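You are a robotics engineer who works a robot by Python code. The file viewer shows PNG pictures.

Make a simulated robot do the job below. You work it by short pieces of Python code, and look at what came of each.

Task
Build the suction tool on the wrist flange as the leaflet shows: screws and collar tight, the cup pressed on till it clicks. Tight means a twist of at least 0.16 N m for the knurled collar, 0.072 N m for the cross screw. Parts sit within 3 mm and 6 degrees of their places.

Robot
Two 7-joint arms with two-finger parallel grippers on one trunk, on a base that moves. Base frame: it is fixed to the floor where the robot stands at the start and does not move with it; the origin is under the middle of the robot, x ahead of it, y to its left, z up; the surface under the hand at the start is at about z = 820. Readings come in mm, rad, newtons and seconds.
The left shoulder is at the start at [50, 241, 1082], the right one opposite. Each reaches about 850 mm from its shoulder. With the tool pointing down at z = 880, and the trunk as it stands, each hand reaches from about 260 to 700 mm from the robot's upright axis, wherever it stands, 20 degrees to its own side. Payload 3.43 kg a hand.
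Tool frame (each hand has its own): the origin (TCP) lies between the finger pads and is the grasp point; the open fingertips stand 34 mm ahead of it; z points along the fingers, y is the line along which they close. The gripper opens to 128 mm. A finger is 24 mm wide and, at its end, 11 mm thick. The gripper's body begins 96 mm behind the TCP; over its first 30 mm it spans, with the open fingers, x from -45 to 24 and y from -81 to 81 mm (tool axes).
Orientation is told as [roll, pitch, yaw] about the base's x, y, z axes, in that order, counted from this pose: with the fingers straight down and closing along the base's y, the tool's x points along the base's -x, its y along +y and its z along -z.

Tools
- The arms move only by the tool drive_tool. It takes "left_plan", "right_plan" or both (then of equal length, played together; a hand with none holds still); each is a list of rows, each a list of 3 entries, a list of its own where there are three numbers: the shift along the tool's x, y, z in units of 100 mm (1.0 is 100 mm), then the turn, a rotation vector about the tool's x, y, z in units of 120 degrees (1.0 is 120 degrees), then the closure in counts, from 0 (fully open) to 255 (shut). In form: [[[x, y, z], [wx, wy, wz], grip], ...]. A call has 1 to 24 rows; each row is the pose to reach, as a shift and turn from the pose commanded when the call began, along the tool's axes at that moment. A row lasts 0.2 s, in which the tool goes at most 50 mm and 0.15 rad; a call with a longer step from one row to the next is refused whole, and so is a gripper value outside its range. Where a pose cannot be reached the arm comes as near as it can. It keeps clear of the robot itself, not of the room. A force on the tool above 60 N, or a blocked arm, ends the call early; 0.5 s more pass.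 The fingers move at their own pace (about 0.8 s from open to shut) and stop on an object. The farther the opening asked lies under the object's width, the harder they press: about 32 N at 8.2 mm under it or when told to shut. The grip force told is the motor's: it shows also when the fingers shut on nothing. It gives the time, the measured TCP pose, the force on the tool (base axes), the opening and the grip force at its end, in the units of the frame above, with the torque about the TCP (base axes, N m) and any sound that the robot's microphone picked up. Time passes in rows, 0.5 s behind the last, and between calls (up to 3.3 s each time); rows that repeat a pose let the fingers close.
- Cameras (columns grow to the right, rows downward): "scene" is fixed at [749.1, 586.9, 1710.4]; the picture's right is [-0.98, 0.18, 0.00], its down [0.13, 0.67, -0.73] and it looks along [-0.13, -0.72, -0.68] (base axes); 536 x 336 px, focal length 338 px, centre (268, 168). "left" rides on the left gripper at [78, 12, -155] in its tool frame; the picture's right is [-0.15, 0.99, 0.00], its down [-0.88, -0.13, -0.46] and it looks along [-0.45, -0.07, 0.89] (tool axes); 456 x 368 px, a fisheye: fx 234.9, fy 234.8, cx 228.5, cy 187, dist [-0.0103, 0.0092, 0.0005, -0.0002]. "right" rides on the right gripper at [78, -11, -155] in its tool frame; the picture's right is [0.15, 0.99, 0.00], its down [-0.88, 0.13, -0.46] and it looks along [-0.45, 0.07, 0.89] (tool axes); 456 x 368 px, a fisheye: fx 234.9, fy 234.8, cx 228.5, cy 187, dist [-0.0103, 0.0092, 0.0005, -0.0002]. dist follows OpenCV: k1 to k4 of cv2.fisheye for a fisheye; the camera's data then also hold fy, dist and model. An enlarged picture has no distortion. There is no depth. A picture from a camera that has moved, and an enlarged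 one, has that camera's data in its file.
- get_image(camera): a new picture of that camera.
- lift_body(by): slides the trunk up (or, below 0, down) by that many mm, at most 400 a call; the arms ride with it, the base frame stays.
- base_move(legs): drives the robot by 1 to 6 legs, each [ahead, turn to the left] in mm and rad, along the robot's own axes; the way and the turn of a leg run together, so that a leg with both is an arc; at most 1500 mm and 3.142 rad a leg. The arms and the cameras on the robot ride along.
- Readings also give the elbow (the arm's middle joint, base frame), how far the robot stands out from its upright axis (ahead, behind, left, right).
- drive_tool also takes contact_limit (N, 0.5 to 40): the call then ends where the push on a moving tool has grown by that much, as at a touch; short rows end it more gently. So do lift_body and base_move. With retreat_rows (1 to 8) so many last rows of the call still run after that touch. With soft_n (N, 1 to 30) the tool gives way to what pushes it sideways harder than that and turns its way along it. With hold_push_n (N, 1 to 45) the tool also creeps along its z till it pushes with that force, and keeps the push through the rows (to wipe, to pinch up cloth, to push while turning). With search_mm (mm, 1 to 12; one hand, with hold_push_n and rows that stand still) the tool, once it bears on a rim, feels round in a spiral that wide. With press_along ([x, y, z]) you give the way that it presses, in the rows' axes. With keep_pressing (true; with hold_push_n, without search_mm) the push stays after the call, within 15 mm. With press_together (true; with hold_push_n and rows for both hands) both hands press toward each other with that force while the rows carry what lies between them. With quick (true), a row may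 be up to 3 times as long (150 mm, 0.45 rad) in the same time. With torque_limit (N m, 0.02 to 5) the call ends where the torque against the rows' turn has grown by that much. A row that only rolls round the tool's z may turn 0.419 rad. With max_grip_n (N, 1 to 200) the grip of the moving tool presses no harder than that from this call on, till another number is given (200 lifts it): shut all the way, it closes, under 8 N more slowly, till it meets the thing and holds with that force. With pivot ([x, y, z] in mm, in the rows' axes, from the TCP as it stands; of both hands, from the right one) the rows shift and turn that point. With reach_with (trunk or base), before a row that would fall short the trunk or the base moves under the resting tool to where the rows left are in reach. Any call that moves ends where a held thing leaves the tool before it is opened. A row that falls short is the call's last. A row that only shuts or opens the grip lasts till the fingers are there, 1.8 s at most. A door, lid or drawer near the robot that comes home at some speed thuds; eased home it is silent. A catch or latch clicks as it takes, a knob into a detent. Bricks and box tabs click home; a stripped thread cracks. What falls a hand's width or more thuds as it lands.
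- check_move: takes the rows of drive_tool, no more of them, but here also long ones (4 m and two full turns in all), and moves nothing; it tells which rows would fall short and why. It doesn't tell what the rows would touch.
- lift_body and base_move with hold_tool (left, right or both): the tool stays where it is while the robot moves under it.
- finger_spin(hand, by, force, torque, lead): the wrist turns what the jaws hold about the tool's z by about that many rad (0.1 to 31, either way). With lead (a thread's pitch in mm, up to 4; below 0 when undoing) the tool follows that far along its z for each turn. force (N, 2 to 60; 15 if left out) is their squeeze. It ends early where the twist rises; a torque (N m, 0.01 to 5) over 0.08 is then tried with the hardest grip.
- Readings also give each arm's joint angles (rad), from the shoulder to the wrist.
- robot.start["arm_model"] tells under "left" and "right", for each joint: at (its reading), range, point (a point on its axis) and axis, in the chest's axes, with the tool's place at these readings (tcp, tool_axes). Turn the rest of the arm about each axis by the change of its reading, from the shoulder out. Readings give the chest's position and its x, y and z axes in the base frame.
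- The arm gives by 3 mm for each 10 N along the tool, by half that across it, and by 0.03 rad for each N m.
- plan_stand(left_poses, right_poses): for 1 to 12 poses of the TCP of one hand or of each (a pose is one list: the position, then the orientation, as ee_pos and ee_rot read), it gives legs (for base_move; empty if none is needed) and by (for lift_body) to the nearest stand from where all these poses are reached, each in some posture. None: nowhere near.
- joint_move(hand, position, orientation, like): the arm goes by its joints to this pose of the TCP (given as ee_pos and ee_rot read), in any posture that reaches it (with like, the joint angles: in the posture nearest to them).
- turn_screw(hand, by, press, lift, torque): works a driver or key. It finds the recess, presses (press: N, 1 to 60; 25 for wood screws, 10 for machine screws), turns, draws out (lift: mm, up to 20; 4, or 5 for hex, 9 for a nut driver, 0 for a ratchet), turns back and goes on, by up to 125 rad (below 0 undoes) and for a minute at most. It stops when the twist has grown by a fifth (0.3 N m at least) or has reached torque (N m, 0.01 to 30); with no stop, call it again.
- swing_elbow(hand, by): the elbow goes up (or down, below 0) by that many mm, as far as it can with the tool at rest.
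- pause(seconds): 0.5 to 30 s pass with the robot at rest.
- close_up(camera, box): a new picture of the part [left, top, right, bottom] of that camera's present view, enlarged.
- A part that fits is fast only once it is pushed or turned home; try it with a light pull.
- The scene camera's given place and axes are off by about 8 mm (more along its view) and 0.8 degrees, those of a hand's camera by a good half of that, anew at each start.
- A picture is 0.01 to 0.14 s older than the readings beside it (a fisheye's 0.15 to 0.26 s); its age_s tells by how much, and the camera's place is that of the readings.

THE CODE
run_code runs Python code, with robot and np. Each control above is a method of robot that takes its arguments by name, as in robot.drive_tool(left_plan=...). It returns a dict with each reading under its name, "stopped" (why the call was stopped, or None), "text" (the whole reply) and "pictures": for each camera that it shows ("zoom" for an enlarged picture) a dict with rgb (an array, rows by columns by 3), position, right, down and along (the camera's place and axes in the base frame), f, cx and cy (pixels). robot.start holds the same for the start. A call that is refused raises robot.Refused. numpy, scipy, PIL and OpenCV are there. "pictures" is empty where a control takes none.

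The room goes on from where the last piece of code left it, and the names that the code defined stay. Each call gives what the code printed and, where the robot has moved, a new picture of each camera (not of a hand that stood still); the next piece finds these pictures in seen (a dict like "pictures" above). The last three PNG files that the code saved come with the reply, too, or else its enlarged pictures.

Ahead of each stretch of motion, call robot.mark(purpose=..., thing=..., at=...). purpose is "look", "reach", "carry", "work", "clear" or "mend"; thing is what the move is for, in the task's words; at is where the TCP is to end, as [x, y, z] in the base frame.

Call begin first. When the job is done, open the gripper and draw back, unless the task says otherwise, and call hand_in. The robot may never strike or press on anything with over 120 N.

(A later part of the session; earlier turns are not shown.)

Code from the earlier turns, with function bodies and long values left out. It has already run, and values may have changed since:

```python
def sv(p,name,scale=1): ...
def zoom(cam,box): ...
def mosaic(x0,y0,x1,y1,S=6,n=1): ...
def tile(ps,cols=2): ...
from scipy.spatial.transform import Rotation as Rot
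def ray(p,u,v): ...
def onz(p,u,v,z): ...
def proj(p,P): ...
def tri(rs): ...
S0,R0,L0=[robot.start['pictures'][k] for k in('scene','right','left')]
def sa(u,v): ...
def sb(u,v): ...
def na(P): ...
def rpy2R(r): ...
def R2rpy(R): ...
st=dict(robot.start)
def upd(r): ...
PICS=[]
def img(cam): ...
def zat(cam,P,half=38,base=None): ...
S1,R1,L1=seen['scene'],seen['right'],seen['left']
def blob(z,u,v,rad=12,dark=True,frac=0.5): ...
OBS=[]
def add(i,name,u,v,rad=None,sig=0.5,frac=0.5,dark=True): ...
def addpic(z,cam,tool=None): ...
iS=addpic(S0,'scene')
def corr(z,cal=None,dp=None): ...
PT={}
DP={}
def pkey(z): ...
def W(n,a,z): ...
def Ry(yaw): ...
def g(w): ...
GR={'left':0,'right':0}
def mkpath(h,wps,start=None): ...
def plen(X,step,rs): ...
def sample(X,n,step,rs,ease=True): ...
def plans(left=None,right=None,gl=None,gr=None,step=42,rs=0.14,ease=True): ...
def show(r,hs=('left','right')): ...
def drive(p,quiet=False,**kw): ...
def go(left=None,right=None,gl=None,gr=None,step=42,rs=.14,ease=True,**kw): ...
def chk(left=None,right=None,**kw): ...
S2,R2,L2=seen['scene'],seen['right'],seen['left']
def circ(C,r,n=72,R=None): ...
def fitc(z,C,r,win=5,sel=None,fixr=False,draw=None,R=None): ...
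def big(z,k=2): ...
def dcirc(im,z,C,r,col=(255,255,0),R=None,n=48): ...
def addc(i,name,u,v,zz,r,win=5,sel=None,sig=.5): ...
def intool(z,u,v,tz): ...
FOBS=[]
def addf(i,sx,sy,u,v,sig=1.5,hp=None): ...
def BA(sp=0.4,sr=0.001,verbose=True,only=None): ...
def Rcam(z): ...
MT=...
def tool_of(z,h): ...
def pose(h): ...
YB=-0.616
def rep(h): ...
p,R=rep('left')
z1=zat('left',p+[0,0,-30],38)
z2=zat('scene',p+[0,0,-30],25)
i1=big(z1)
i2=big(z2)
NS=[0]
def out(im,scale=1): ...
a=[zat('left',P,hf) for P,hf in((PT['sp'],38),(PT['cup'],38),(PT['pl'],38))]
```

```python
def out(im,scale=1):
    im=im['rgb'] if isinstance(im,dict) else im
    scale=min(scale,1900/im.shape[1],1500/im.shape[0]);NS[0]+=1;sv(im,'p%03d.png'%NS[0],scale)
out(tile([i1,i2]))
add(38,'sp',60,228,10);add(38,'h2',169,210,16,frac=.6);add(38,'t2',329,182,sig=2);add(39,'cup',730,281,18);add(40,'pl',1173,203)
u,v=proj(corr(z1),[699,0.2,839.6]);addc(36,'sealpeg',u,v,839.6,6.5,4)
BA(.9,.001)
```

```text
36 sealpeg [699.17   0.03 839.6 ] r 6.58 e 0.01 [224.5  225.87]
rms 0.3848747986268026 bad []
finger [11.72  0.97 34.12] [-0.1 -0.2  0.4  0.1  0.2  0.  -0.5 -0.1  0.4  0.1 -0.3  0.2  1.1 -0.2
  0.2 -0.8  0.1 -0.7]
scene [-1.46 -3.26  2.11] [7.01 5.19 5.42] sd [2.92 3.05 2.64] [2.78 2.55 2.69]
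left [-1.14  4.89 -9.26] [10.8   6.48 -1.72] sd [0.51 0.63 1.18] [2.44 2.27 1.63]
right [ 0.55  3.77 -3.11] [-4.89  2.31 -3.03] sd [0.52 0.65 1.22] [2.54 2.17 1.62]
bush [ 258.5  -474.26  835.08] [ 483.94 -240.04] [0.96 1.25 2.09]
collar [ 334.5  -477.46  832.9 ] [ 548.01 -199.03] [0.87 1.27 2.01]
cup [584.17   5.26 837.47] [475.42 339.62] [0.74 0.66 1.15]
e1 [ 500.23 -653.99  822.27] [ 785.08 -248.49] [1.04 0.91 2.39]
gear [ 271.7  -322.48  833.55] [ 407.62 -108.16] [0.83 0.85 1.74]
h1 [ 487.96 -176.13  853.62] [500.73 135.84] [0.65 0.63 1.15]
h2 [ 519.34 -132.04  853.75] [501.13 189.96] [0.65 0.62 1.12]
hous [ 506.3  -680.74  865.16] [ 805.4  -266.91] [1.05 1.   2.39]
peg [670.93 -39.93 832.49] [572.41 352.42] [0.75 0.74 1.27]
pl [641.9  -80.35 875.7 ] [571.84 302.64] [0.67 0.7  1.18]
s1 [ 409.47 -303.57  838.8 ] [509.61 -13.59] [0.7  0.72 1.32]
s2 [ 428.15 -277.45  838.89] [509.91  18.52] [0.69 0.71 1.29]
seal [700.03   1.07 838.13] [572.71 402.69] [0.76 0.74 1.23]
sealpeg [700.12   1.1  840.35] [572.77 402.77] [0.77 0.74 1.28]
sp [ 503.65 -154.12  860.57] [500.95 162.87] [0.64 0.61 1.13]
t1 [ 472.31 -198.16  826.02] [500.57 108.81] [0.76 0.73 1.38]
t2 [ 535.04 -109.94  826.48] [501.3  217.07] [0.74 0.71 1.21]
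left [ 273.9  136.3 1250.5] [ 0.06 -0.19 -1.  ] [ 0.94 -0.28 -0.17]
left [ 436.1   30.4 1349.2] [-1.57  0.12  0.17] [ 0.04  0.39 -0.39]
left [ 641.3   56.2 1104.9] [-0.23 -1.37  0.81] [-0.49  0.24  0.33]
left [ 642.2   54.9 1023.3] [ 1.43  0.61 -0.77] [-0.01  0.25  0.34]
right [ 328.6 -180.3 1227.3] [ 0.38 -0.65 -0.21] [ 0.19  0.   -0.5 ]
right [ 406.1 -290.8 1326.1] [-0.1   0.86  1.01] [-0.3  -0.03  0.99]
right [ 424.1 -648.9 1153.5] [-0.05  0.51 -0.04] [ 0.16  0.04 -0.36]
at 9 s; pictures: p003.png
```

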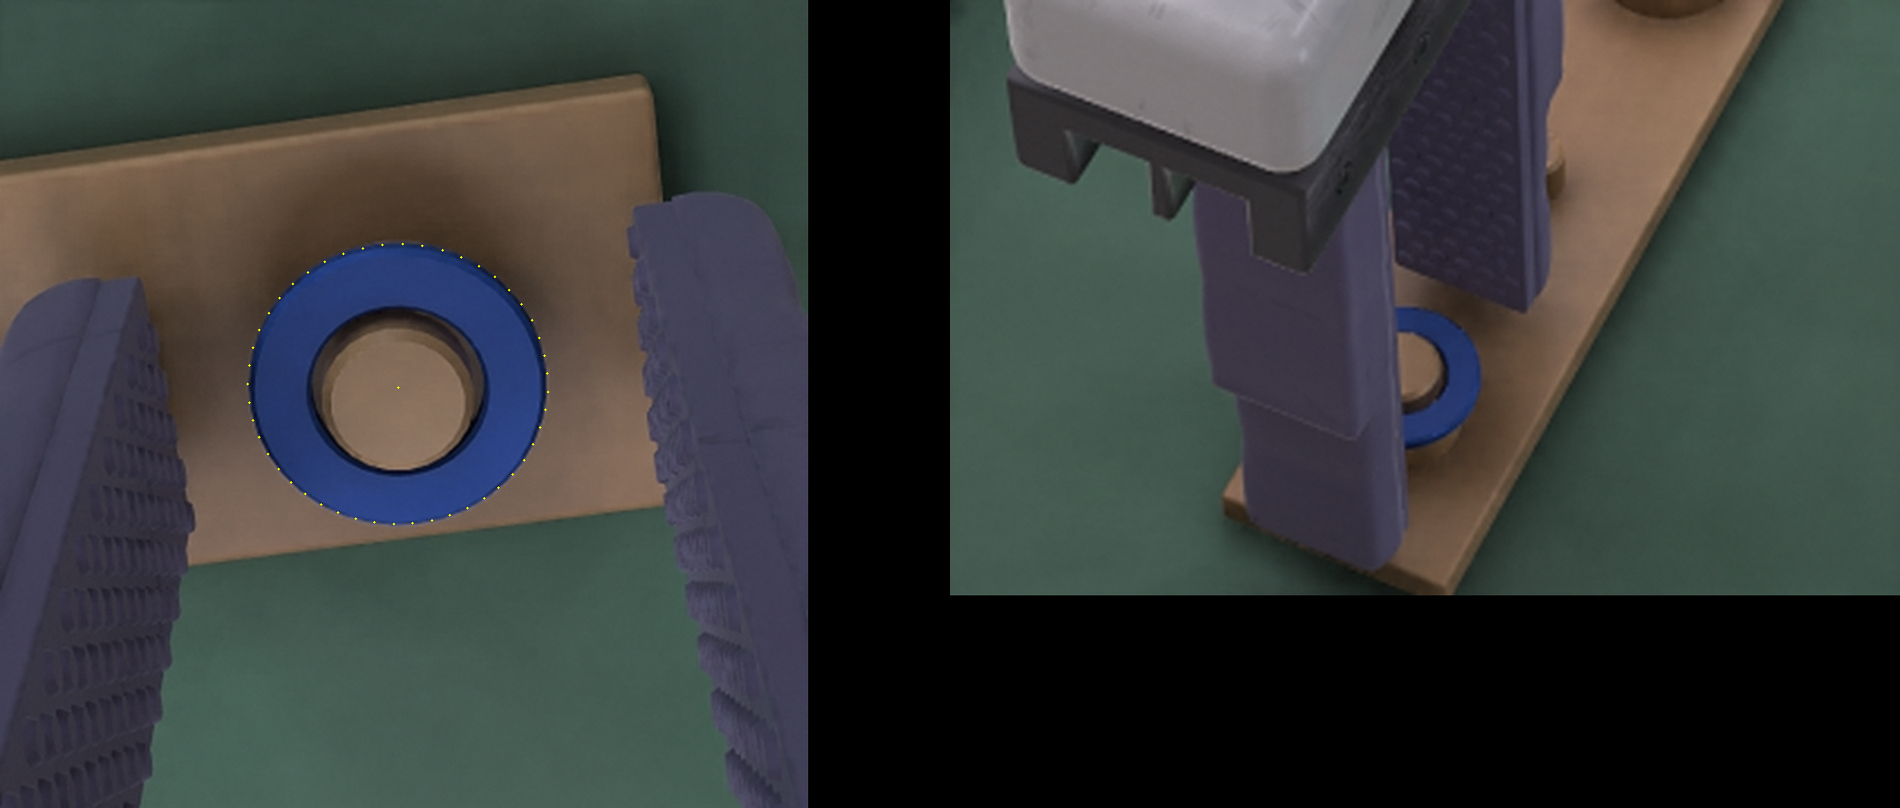

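```python
def ob(i,n): return [o[2:4] for o in OBS if o[0]==i and o[1]==n][0]
c31=corr(PICS[31],None,DP[pkey(PICS[31])])
for zz in(820,823,826):
    e1,e2=onz(c31,*ob(31,'e1'),zz),onz(c31,*ob(31,'e2'),zz);d=e1-e2;print(zz,(e1+e2)/2,np.linalg.norm(d),np.degrees(np.arctan2(d[1],d[0])))
CMD={'left':(np.array([700.4,1.3,867.2]),Ry(-.615)),'right':(np.array([494.3,-684.0,998.3]),Ry(-.6118))}
mpose=pose
def mkpath(h,wps,start=None):
    p0,R0_=start or CMD[h]
    P=[p0];Rs=[R0_]
    for p,R in wps: P.append(np.array(p,float));Rs.append(Rs[-1] if R is None else R)
    P=np.array(P);V=np.array([Rot.from_matrix(R0_.T@R).as_rotvec() for R in Rs])
    for k in range(1,len(V)):
        nv=np.linalg.norm(V[k])
        if nv>1:
            alt=V[k]*(1-2*np.pi/nv)
            if np.linalg.norm(alt-V[k-1])<np.linalg.norm(V[k]-V[k-1]): V[k]=alt
    return np.c_[(P-p0)@R0_,V]
def resync(h):
    p,R=mpose(h);CMD[h]=((p+np.array(st[h+'_ee_pos']))/2,R)
def drive(p,quiet=False,**kw):
    r=upd(robot.drive_tool(**p,**kw))
    for k in p:
        h=k[:-5];row=p[k][-1];GR[h]=row[2];P,R=CMD[h]
        CMD[h]=(P+R@np.array(row[0])*100,R@Rot.from_rotvec(np.array(row[1])*np.radians(120)).as_matrix())
        if r['stopped'] or 'hold_push_n' in kw or 'soft_n' in kw: resync(h)
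    if not quiet or r['stopped']:
        show(r,[k[:-5] for k in p])
        for k in p: print('  cmd',k,CMD[k[:-5]][0],R2rpy(CMD[k[:-5]][1])*1000)
    return r
Z3=[0,0,0]
def grip(h,val,n=1,**kw): return drive({h+'_plan':[[Z3,Z3,val]]*n},**kw)
def up(h,dz): return CMD[h][0]+[0,0,dz]
grip('left',255,max_grip_n=8)
SP=PT['sp'].copy()
def atsp(z,d=(0,0)): return np.array([SP[0]+d[0],SP[1]+d[1],z])
if 20<st['left_gripper_width']<28:
    robot.mark(purpose='carry',thing='blue seal ring',at=atsp(888.5).tolist())
    go(left=[(up('left',25),None)],step=15,quiet=True)
    go(left=[([690,0,930],None),([560,-105,935],None),(atsp(920),None),(atsp(900),None)],right=[([504,-681.3,935],None),([506.3,-680.7,910],None)])
    z1=zat('left',atsp(860),45);z2=zat('scene',atsp(860),25);z3=zat('right',PT['hous']-[0,0,20],50)
    print(z1['id'],z2['id'],z3['id']);out(tile([big(z1),big(z3)]));out(z2,2)
```

```text
820 [ 506.86 -680.77  820.  ] 54.874254160337 102.88600346020907
823 [ 506.14 -680.49  823.  ] 54.38713610965766 102.88600346020903
826 [ 505.43 -680.2   826.  ] 53.90001805897812 102.88600346020908
t 10.3 stopped None
left [698.6   0.1 867.8] rot [0.001, -0.001, -0.613] F [0.4, -0.4, -0.1] T [0.01, -0.03, 0.01] w 24.9 gf 7.5 q [1.513, 0.536, -1.728, 1.374, 1.557, -1.377, 0.49] elb [550.3, 255.0, 1161.8]
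  | left joints allow a turn about the tool's z of: [3.491, -2.443]
  | robot x, y, heading: [135.6, -31.0, -0.256]
  | chest position: [135.9, -30.1, 1180.8]
  cmd left_plan [700.4   1.3 867.2] [   0.    0. -615.]
t 13.4 stopped None
left [ 504.  -156.2  902.4] rot [0.003, -0.001, -0.613] F [0.0, -0.1, 0.3] T [-0.02, -0.02, 0.0] w 24.9 gf 7.6 q [1.597, 0.155, -1.726, 1.702, 1.574, -1.419, 1.19] elb [552.5, 136.3, 1186.8]
right [ 503.9 -678.6  910.8] rot [0.001, 0.001, -0.612] F [0.2, -0.2, -0.2] T [0.03, -0.01, 0.01] w 50.1 gf 0.1 q [1.689, 1.014, -1.92, 0.983, -1.379, 1.4, -2.85] elb [228.3, -568.4, 1191.4]
  | left joints allow a turn about the tool's z of: [4.189, -1.745]
  | right joints allow a turn about the tool's z of: [5.934, -0.175]
  | robot x, y, heading: [135.6, -31.0, -0.256]
  | chest position: [136.0, -30.9, 1178.5]
  cmd left_plan [ 503.65 -154.12  900.  ] [   0.    0. -615.]
  cmd right_plan [ 506.3 -680.7  910. ] [   0.     0.  -611.8]
41 42 43
at 13 s; pictures: scene, right, left, p004.png, p005.png
```

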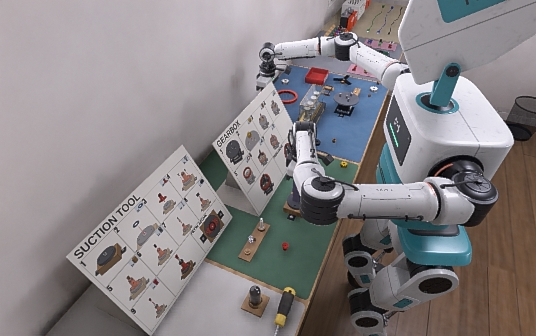

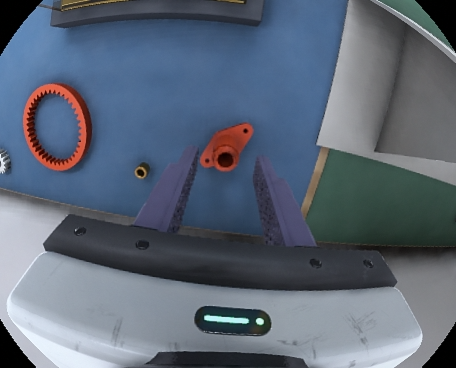

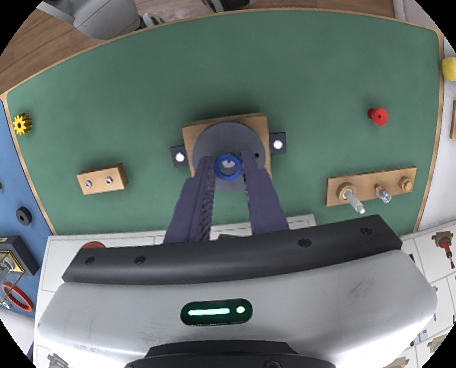

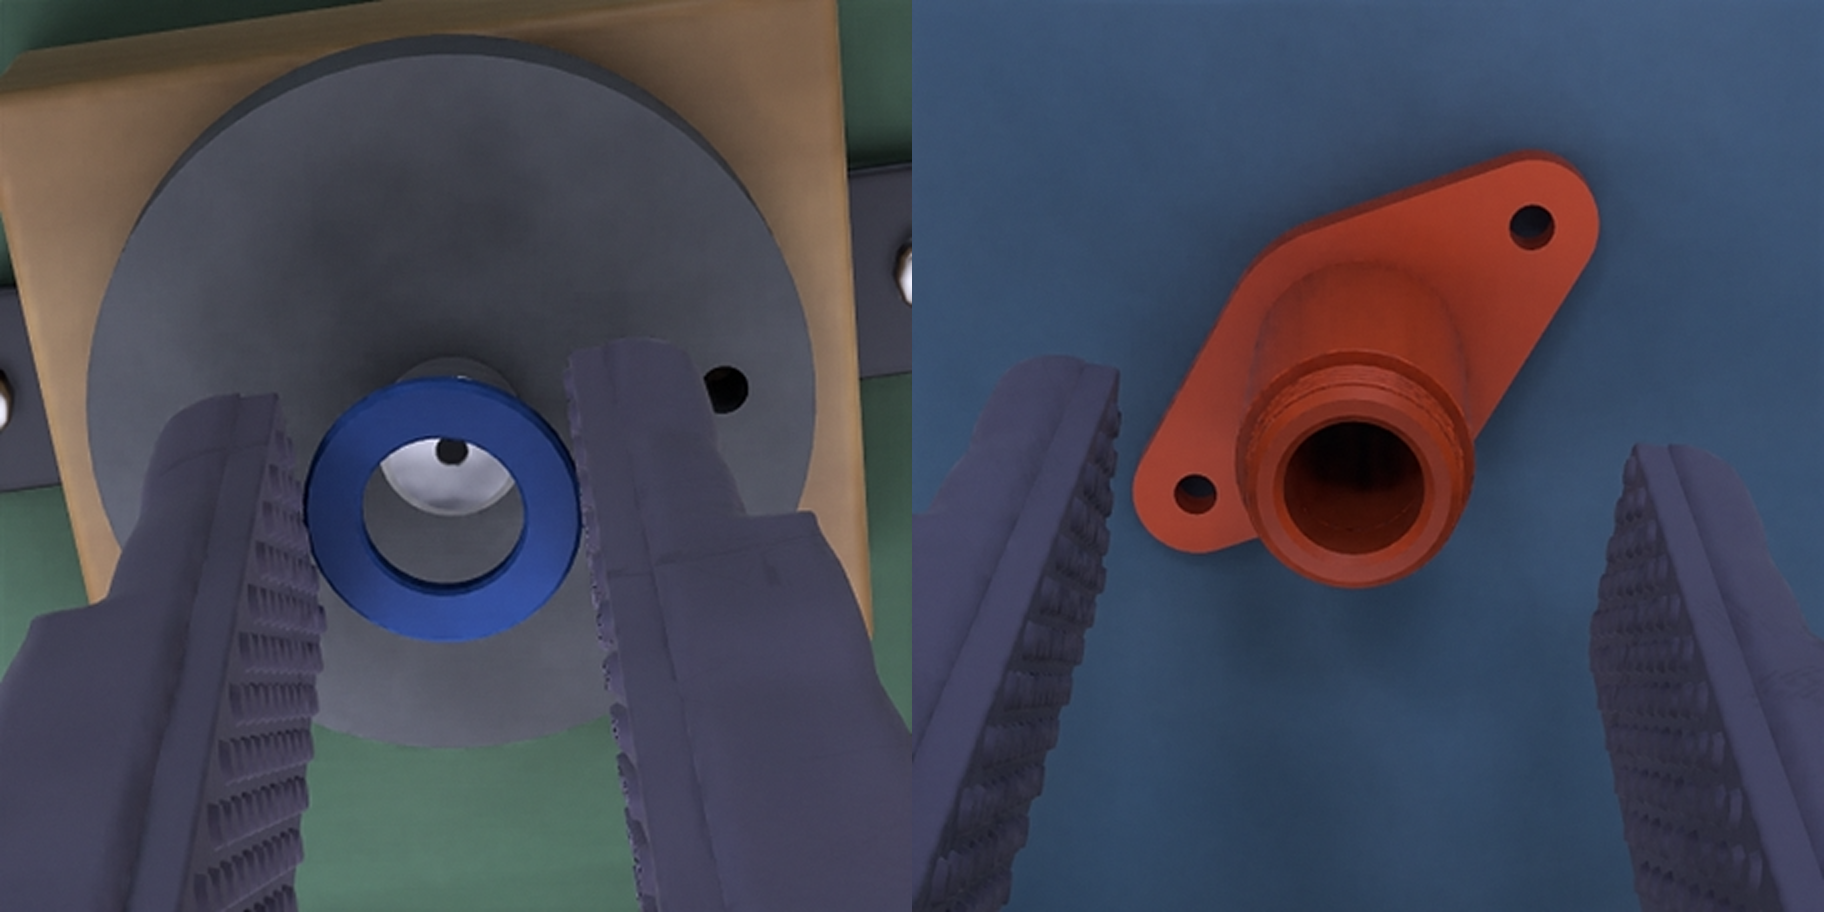

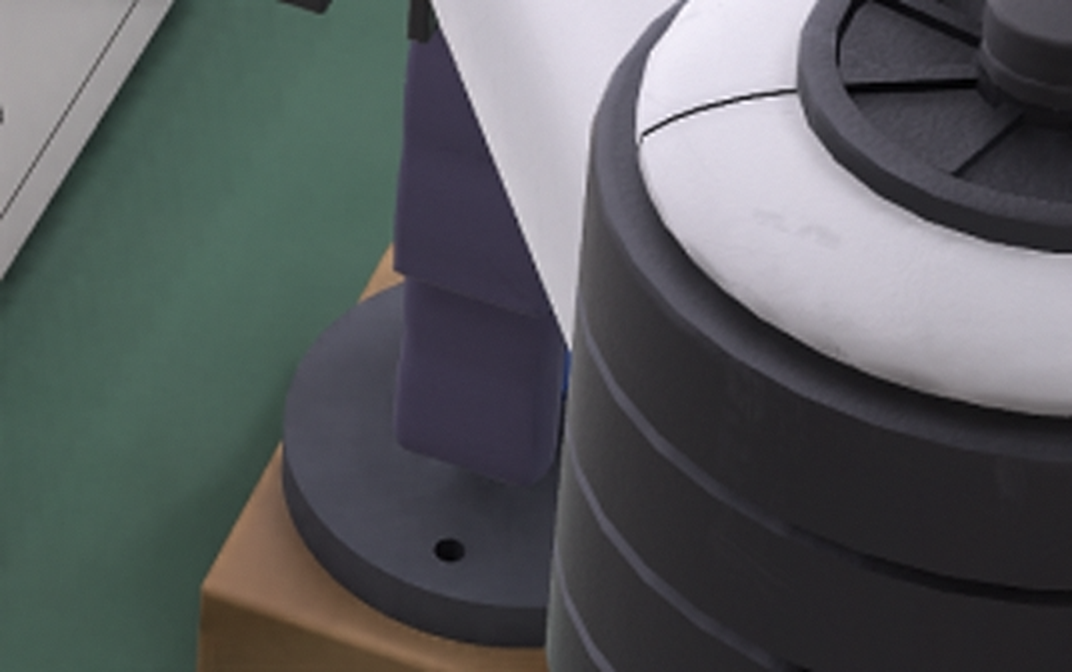

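```python
def atcmd(z,P=None):
    h=z['cam'];p,R=P or CMD[h];Rc=R@MT[h][1];o=dict(z)
    o.update(position=p+R@MT[h][0],right=Rc[:,0],down=Rc[:,1],along=Rc[:,2]);return corr(o)
def tl(h,P): p,R=CMD[h];return R.T@(np.asarray(P)-p)
# flange disc radius from earlier views
for i in(0,13,19):
    zc=corr(PICS[i],None,DP[pkey(PICS[i])]);print('disc',fitc(zc,atsp(853.7),34,3),'spig',fitc(zc,atsp(860),7,2))
zc=atcmd(z1);im=big(z1)
u,v,_=blob(z1,226,225,11);s=onz(zc,u,v,860.6);print('spigot',s,tl('left',s))
print('disc',fitc(zc,s-[0,0,6.9],34,8,sel=[(180,200),(340,5),(70,110)],draw=im))
print('spig',fitc(zc,s-[0,0,.6],6.7,3,sel=[(30,160)],draw=im))
C,r_,e=fitc(zc,onz(zc,222,257,871),7.4,4,sel=[(170,20)],draw=im);print('seal in',C,r_,e,tl('left',C))
C,r_,e=fitc(zc,onz(zc,222,257,871),12.5,4,sel=[(0,180)],draw=im);print('seal out',C,r_,e,tl('left',C))
zc=atcmd(z3);im3=big(z3)
for zz in(862,865,868): print('bore',fitc(zc,onz(zc,221,244,zz),7.4,3,draw=im3))
for zz in(823,826):
    e1=fitc(zc,onz(zc,310,114,zz),2.7,3,draw=im3)[0];e2=fitc(zc,onz(zc,142,247,zz),2.7,3,draw=im3)[0];d=e1-e2;print(zz,(e1+e2)/2,np.linalg.norm(d),np.degrees(np.arctan2(d[1],d[0])))
out(tile([im,im3]));rep('left');rep('right')
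```

```text
disc (array([ 503.63, -154.12,  853.7 ]), np.float64(36.07393421131643), np.float64(0.11055197772917003)) spig (array([ 503.19, -154.2 ,  860.  ]), np.float64(6.832783237191625), np.float64(0.38134802131712825))
disc (array([ 503.68, -154.11,  853.7 ]), np.float64(36.11555031061366), np.float64(0.008896529674237978)) spig (array([ 503.5, -154.6,  860. ]), np.float64(6.868112663666873), np.float64(0.26684469176534326))
disc (array([ 503.66, -154.09,  853.7 ]), np.float64(36.00293622951513), np.float64(0.008984508161223703)) spig (array([ 503.76, -154.41,  860.  ]), np.float64(6.150495040698955), np.float64(0.00927811254908129))
spigot [ 502.75 -151.72  860.6 ] [ 2.12  1.44 39.4 ]
disc (array([ 502.78, -151.72,  853.7 ]), np.float64(35.70085945398882), np.float64(0.02341935842817187))
spig (array([ 502.68, -151.62,  860.  ]), np.float64(7.058641313157098), np.float64(0.0))
seal in [ 503.87 -154.15  871.  ] 7.4593766038486535 0.27392198962082326 [-0.19  0.1  29.  ]
seal out [ 504.16 -153.98  871.  ] 12.780957304702218 0.24532160467255842 [-0.34  0.4  29.  ]
bore (array([ 508.03, -682.65,  862.  ]), np.float64(7.689840218804342), np.float64(0.009873039322354265))
bore (array([ 507.03, -682.11,  865.  ]), np.float64(7.578952755318672), np.float64(0.00987302862208202))
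bore (array([ 506.02, -681.57,  868.  ]), np.float64(7.468652095164092), np.float64(0.008665130561013111))
823 [ 506.6  -681.73  823.  ] 54.6866359957101 102.82984780617826
826 [ 505.77 -681.28  826.  ] 54.02933415836564 102.829224519188
left true [ 503.73 -155.95  901.47] [   2.12   -1.28 -614.97]
right true [ 505.   -679.61  909.45] [   0.76   -0.55 -613.71]
at 13 s; pictures: p006.png
```

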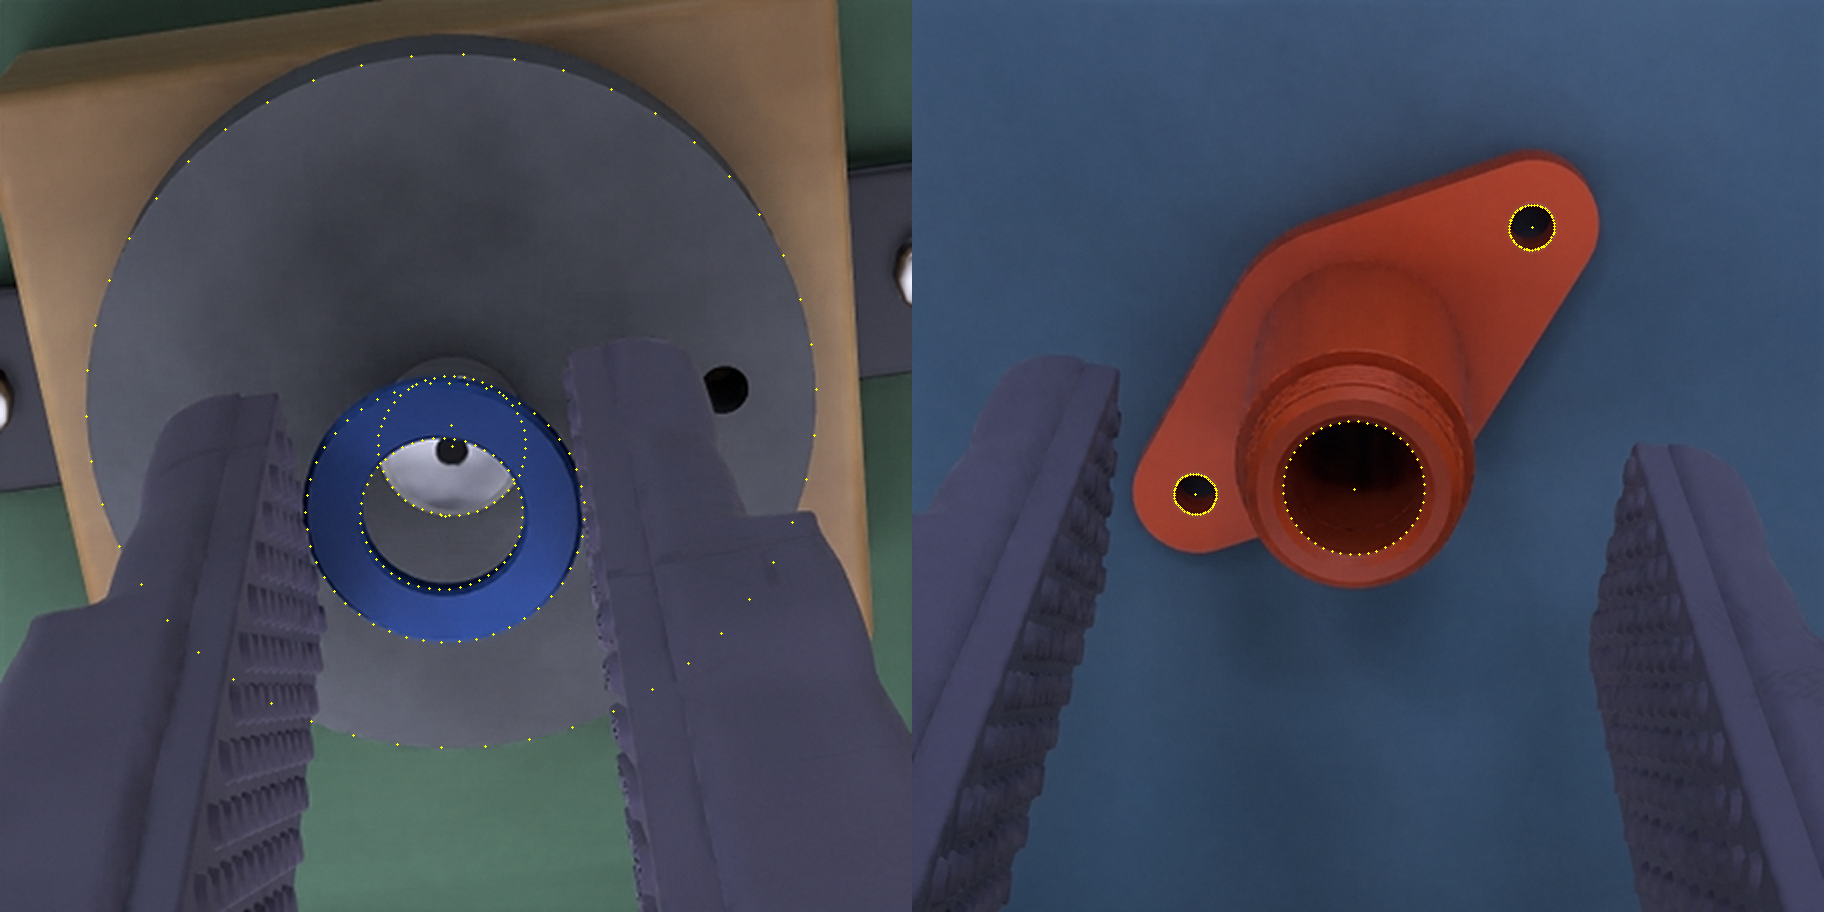

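```python
def fit3(zc,C,rt,win=5,sel=None,draw=None):
    C1,r1,e=fitc(zc,C,rt,win,sel,draw=draw);return zc['position']+(C1-zc['position'])*rt/r1,e
def rel(h,d): p,R=CMD[h];return p+R@np.array(d,float)
go(left=[(rel('left',[1.6,1.15,7]),None)],step=4)
z1=zat('left',atsp(860),45);zc=atcmd(z1);im=big(z1)
D,e=fit3(zc,[503.3,-152.2,851.7],36.05,8,[(180,200),(340,5),(70,110)],im);print('disc',tl('left',D),e)
C,e=fit3(zc,rel('left',[0,0,29]),7.46,4,[(170,20)],im);print('seal',tl('left',C),e)
out(im);rep('left')
```

```text
t 14.2 stopped None
left [ 502.8 -154.   894. ] rot [0.001, -0.001, -0.613] F [-1.1, 0.2, -0.3] T [0.0, -0.01, 0.01] w 24.9 gf 7.6 q [1.585, 0.162, -1.735, 1.71, 1.56, -1.407, 1.196] elb [552.5, 139.4, 1180.6]
  | left joints allow a turn about the tool's z of: [4.189, -1.745]
  | robot x, y, heading: [135.6, -31.0, -0.256]
  | chest position: [136.1, -30.9, 1178.4]
  cmd left_plan [ 503.01 -152.26  893.  ] [   0.    0. -615.]
disc [ 0.82 -0.24 40.32] 0.1253501963208259
seal [-14.11  -2.18  67.88] 0.6749018631085388
left true [ 503.43 -152.25  895.38] [   1.56   -1.21 -613.77]
at 14 s; pictures: scene, left, p007.png
```

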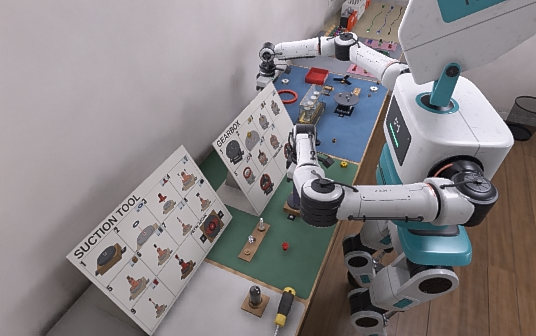

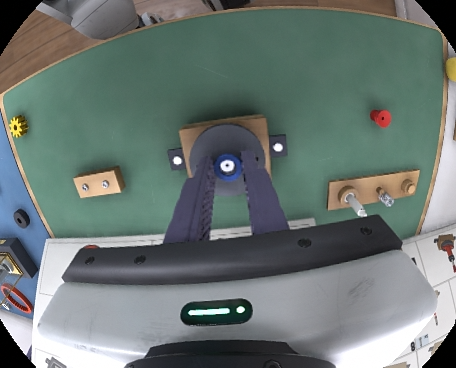

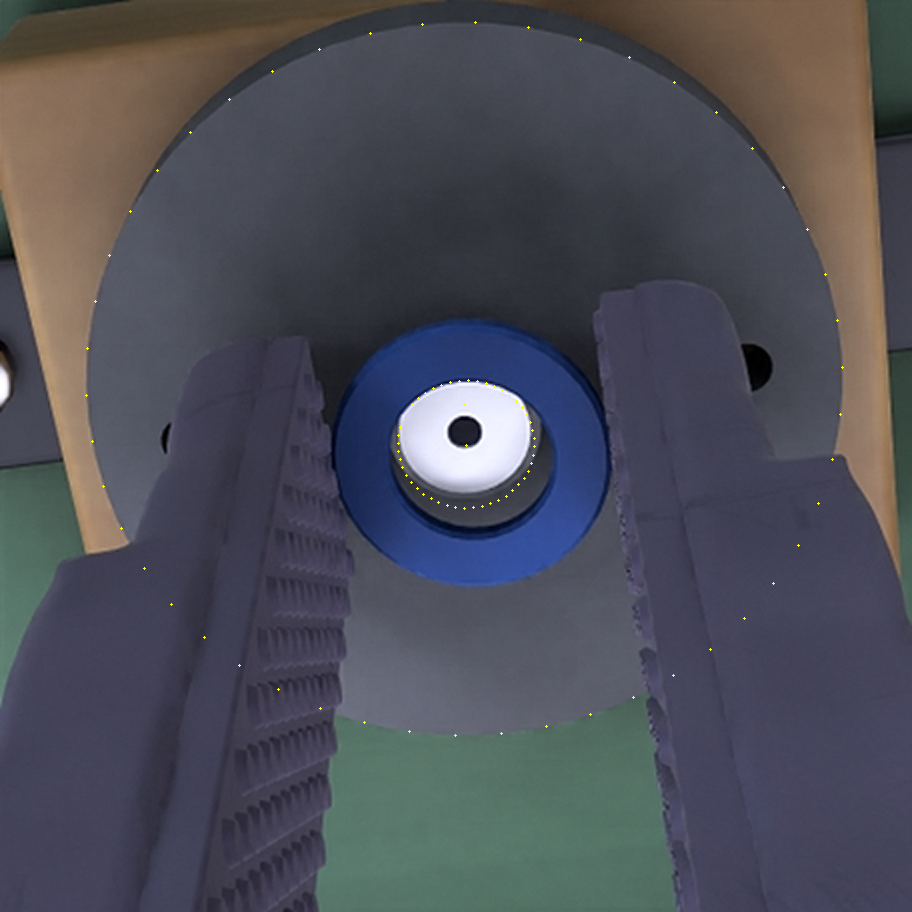

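```python
def rows(h,ds,gv=None): return {h+'_plan':[[(np.array(d[:3],float)/100).tolist(),(np.array(list(d[3:])or Z3,float)/np.radians(120)).tolist(),GR[h] if gv is None else gv] for d in ds]}
drive(rows('left',[[.8,-.4,.5],[.8,-.4,2],[.8,-.4,4],[.8,-.4,5.8]]),contact_limit=4)
z1=zat('left',atsp(860),45);zc=atcmd(z1);im=big(z1)
D,e=fit3(zc,rel('left',[0,0,34.5]),36.05,8,[(180,200),(340,5),(70,110)],im);print('disc',tl('left',D),e)
out(im)
```

```text
t 15.4 stopped None
left [ 501.8 -153.7  888.7] rot [0.001, -0.001, -0.613] F [-0.5, -0.6, 1.0] T [-0.01, -0.03, 0.02] w 24.9 gf 7.9 q [1.573, 0.159, -1.744, 1.703, 1.548, -1.4, 1.194] elb [554.4, 137.9, 1176.1]
  | left joints allow a turn about the tool's z of: [4.189, -1.745]
  | robot x, y, heading: [135.6, -31.0, -0.256]
  | chest position: [136.1, -30.9, 1178.4]
  cmd left_plan [ 502.12 -152.12  887.2 ] [   0.    0. -615.]
disc [ 0.15  0.36 34.07] 0.06902015966059154
at 15 s; pictures: scene, left, p008.png
```

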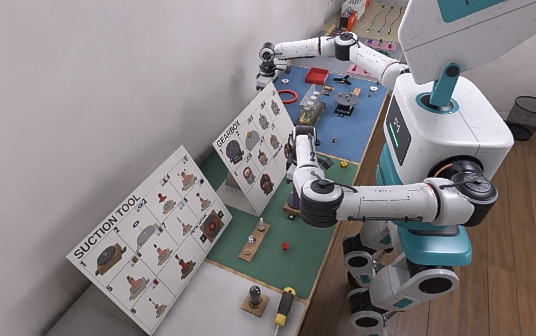

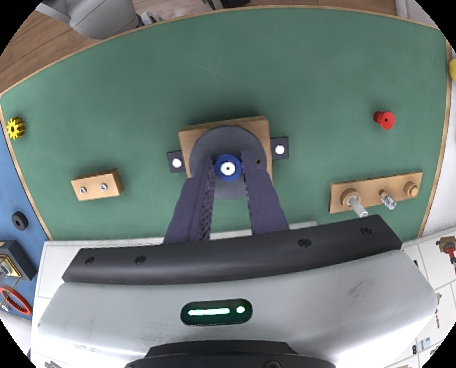

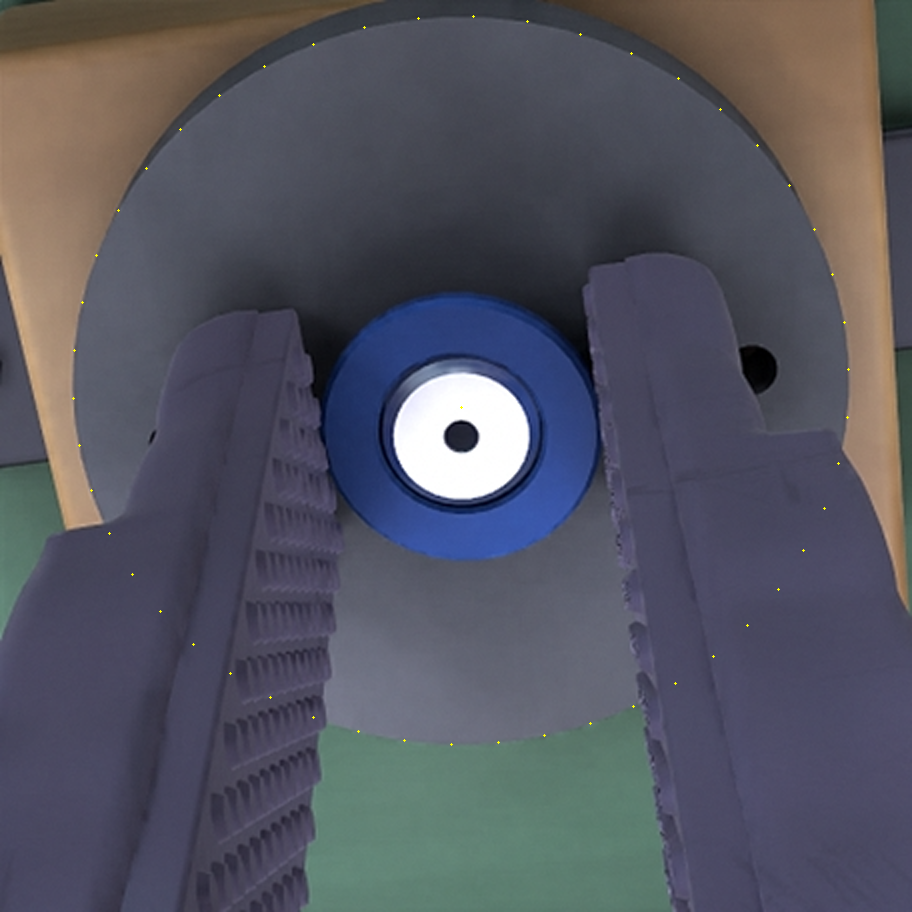

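```python
c24=corr(PICS[24],None,DP[pkey(PICS[24])]);Sc=corr(PICS[iS])
print('hole',na(tri([ray(c24,945-912,700-456),ray(Sc,*sa(511,849))])[0]),'shaft root',na(tri([ray(c24,1096-912,722-456),ray(Sc,*sa(440,1052))])[0]),'tip',na(onz(c24,1258-912,744-456,830)),na(onz(c24,1258-912,744-456,824)))
robot.mark(purpose='clear',thing='blue seal ring',at=up('left',45).tolist())
grip('left',g(36),quiet=True)
go(left=[(up('left',45),None)],step=25,quiet=True)
a=[zat('left',atsp(855),45),zat('left',(PT['s1']+PT['s2'])/2,38),zat('left',W(575,340,845),45),zat('left',PT['cup'],38)];print([z['id'] for z in a]);out(tile(a))
robot.mark(purpose='reach',thing='red housing (right hand); screwdriver (left hand)',at=[505.8,-681.3,872])
pl=plans(left=[(W(470,260,970),Ry(-.3)),(W(410,520,950),Ry(.8)),(W(405,550,915),Ry(.956))],right=[([505.8,-681.3,905],None),([505.8,-681.3,872],None)],gl=g(56))
t=robot.check_move(**pl)['text'];print(t)
if t.startswith('every'):
    drive(pl)
    z3=zat('right',PT['hous']-[0,0,20],55);out(z3,2)
```

```text
hole [405.72 478.61 851.52] shaft root [402.1  568.56 837.68] tip [395.73 666.35 830.  ] [396.38 670.8  824.  ]
[46, 47, 48, 49]
every row is in reach
t 20.1 stopped None
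left [646.5 219.3 915.1] rot [-0.002, 0.001, 0.959] F [-0.5, -0.7, 0.3] T [0.01, 0.01, 0.02] w 56.0 gf 0.2 q [1.662, 1.225, -1.78, 1.836, 1.569, -1.442, 1.826] elb [437.5, 433.3, 1187.8]
right [ 505.  -680.8  872.5] rot [0.002, -0.001, -0.609] F [0.4, -1.0, 0.6] T [-0.04, -0.01, -0.01] w 50.1 gf 0.1 q [1.597, 0.993, -1.918, 0.942, -1.361, 1.316, -2.871] elb [236.3, -563.6, 1182.2]
  | left joints allow a turn about the tool's z of: [4.712, -1.047]
  | right joints allow a turn about the tool's z of: [5.934, 0.0]
  | robot x, y, heading: [135.6, -31.0, -0.256]
  | chest position: [135.0, -30.9, 1182.1]
  cmd left_plan [647.39 217.98 915.  ] [  0.   0. 956.]
  cmd right_plan [ 505.8 -681.3  872. ] [   0.     0.  -611.8]
at 20 s; pictures: scene, right, left, p009.png, p010.png
```

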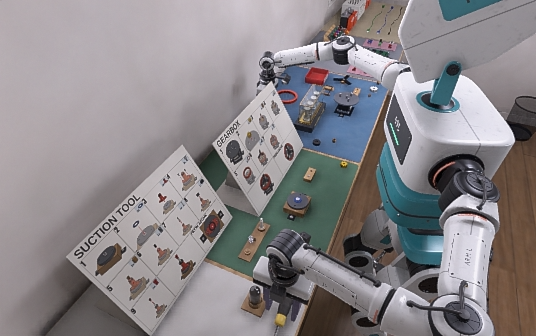

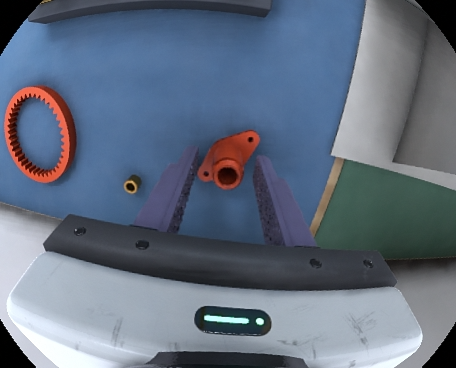

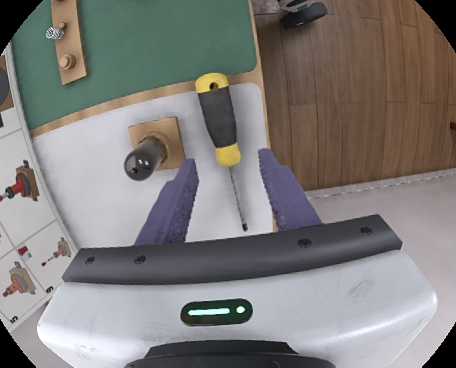

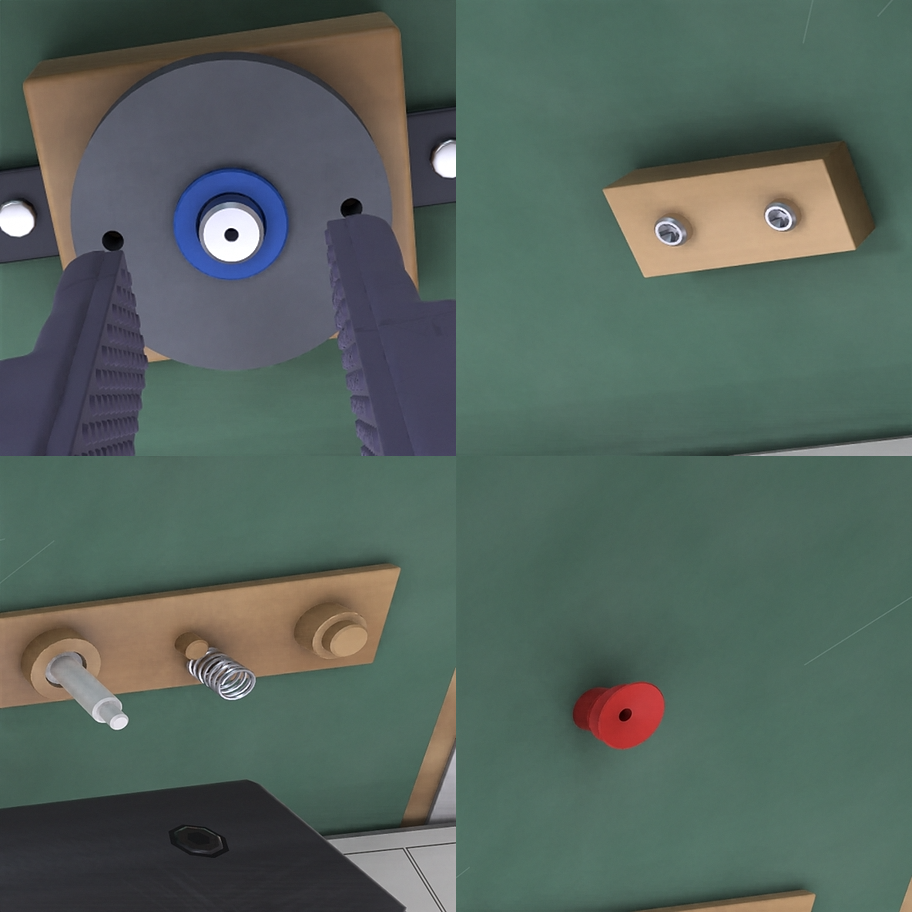

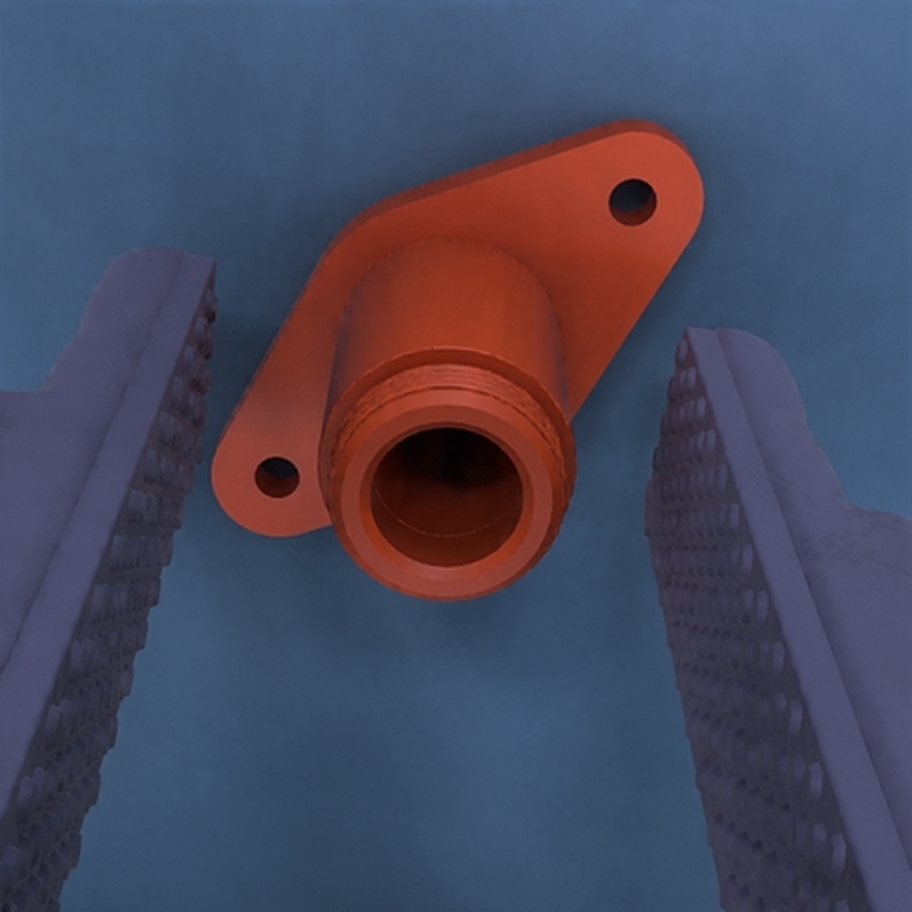

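```python
zd=[zat('left',W(403,520,840),60),zat('left',W(400,620,835),50),zat('left',PT['sealpeg'],45)];print([z['id'] for z in zd])
grip('right',255,max_grip_n=25)
if 20<st['right_gripper_width']<28:
    robot.mark(purpose='carry',thing='red housing',at=atsp(906).tolist())
    go(right=[(up('right',20),None)],step=10,quiet=True)
    pl=plans(right=[(W(803,-272,990),None),(W(760,-275,1040),Ry(-.68)),(W(610,-255,1040),Ry(-.9)),(W(520,-100,1020),Ry(-1.2)),(W(501,130,975),Ry(-1.455)),(atsp(950),None),(atsp(928),None)],step=45)
    t=robot.check_move(**pl)['text'];print(t)
    if t.startswith('every'):
        drive(pl)
        z1=zat('right',atsp(875),65);z2=zat('scene',atsp(870),30);print(z1['id'],z2['id']);out(z1,2);out(z2,2)
```

```text
[51, 52, 53]
t 21.6 stopped None
right [ 505.5 -679.1  871.9] rot [0.001, 0.0, -0.611] F [0.0, -0.2, -0.1] T [-0.02, 0.02, 0.01] w 24.5 gf 25.3 q [1.595, 0.991, -1.918, 0.942, -1.361, 1.316, -2.871] elb [236.3, -563.6, 1182.2]
  | right joints allow a turn about the tool's z of: [5.934, 0.0]
  | robot x, y, heading: [135.6, -31.0, -0.256]
  | chest position: [135.2, -31.0, 1182.1]
  cmd right_plan [ 505.8 -681.3  872. ] [   0.     0.  -611.8]
every row is in reach
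t 26.5 stopped None
right [ 504.7 -153.8  927.3] rot [-0.003, 0.0, -1.456] F [-0.7, -0.7, -0.5] T [-0.01, -0.03, -0.04] w 24.3 gf 24.6 q [1.824, 0.278, -1.901, 1.838, -1.395, 1.262, -0.454] elb [389.0, -416.9, 1251.2]
  | right joints allow a turn about the tool's z of: [4.014, -2.443]
  | robot x, y, heading: [135.6, -31.1, -0.256]
  | chest position: [135.2, -31.2, 1181.9]
  cmd right_plan [ 503.65 -154.12  928.  ] [    0.     0. -1455.]
54 55
at 27 s; pictures: scene, right, p011.png, p012.png
```

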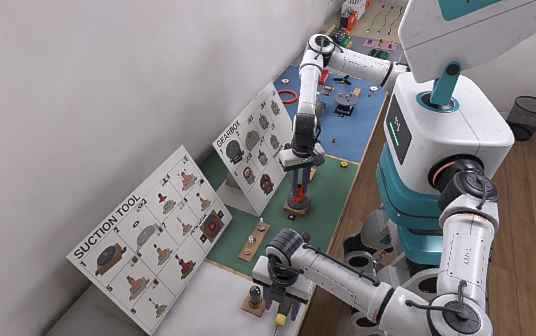

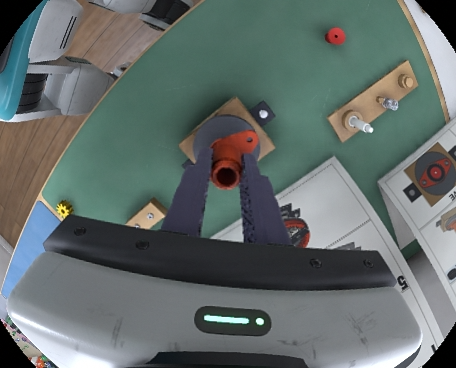

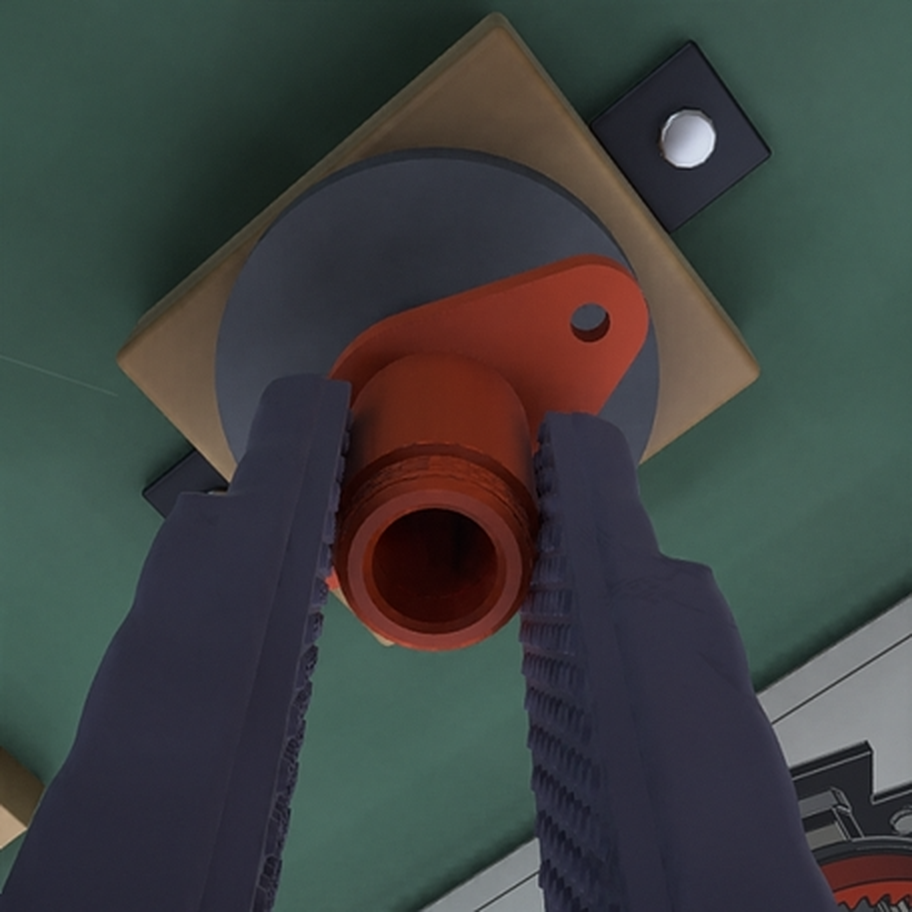

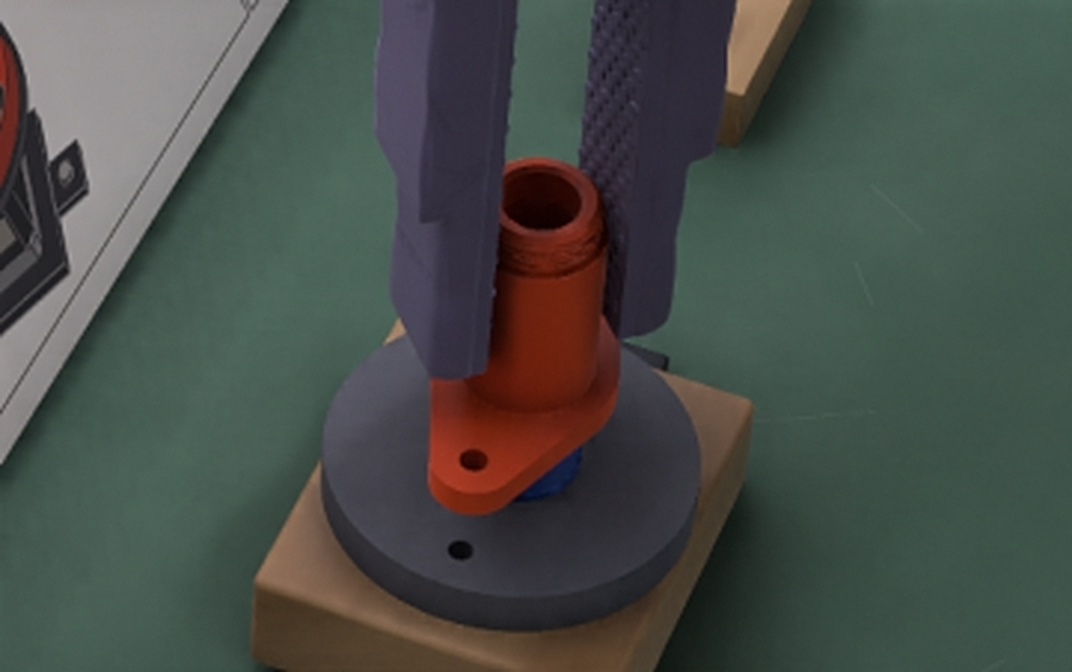

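```python
a=[zat('right',P,38) for P in(PT['cup'],W(572,350,845),PT['s2'],PT['gear'])];print([z['id'] for z in a])
out(tile(a+[zd[2]],3));out(tile([big(zd[0]),big(zd[1])]))
```

```text
[56, 57, 58, 59]
at 27 s; pictures: p013.png, p014.png
```

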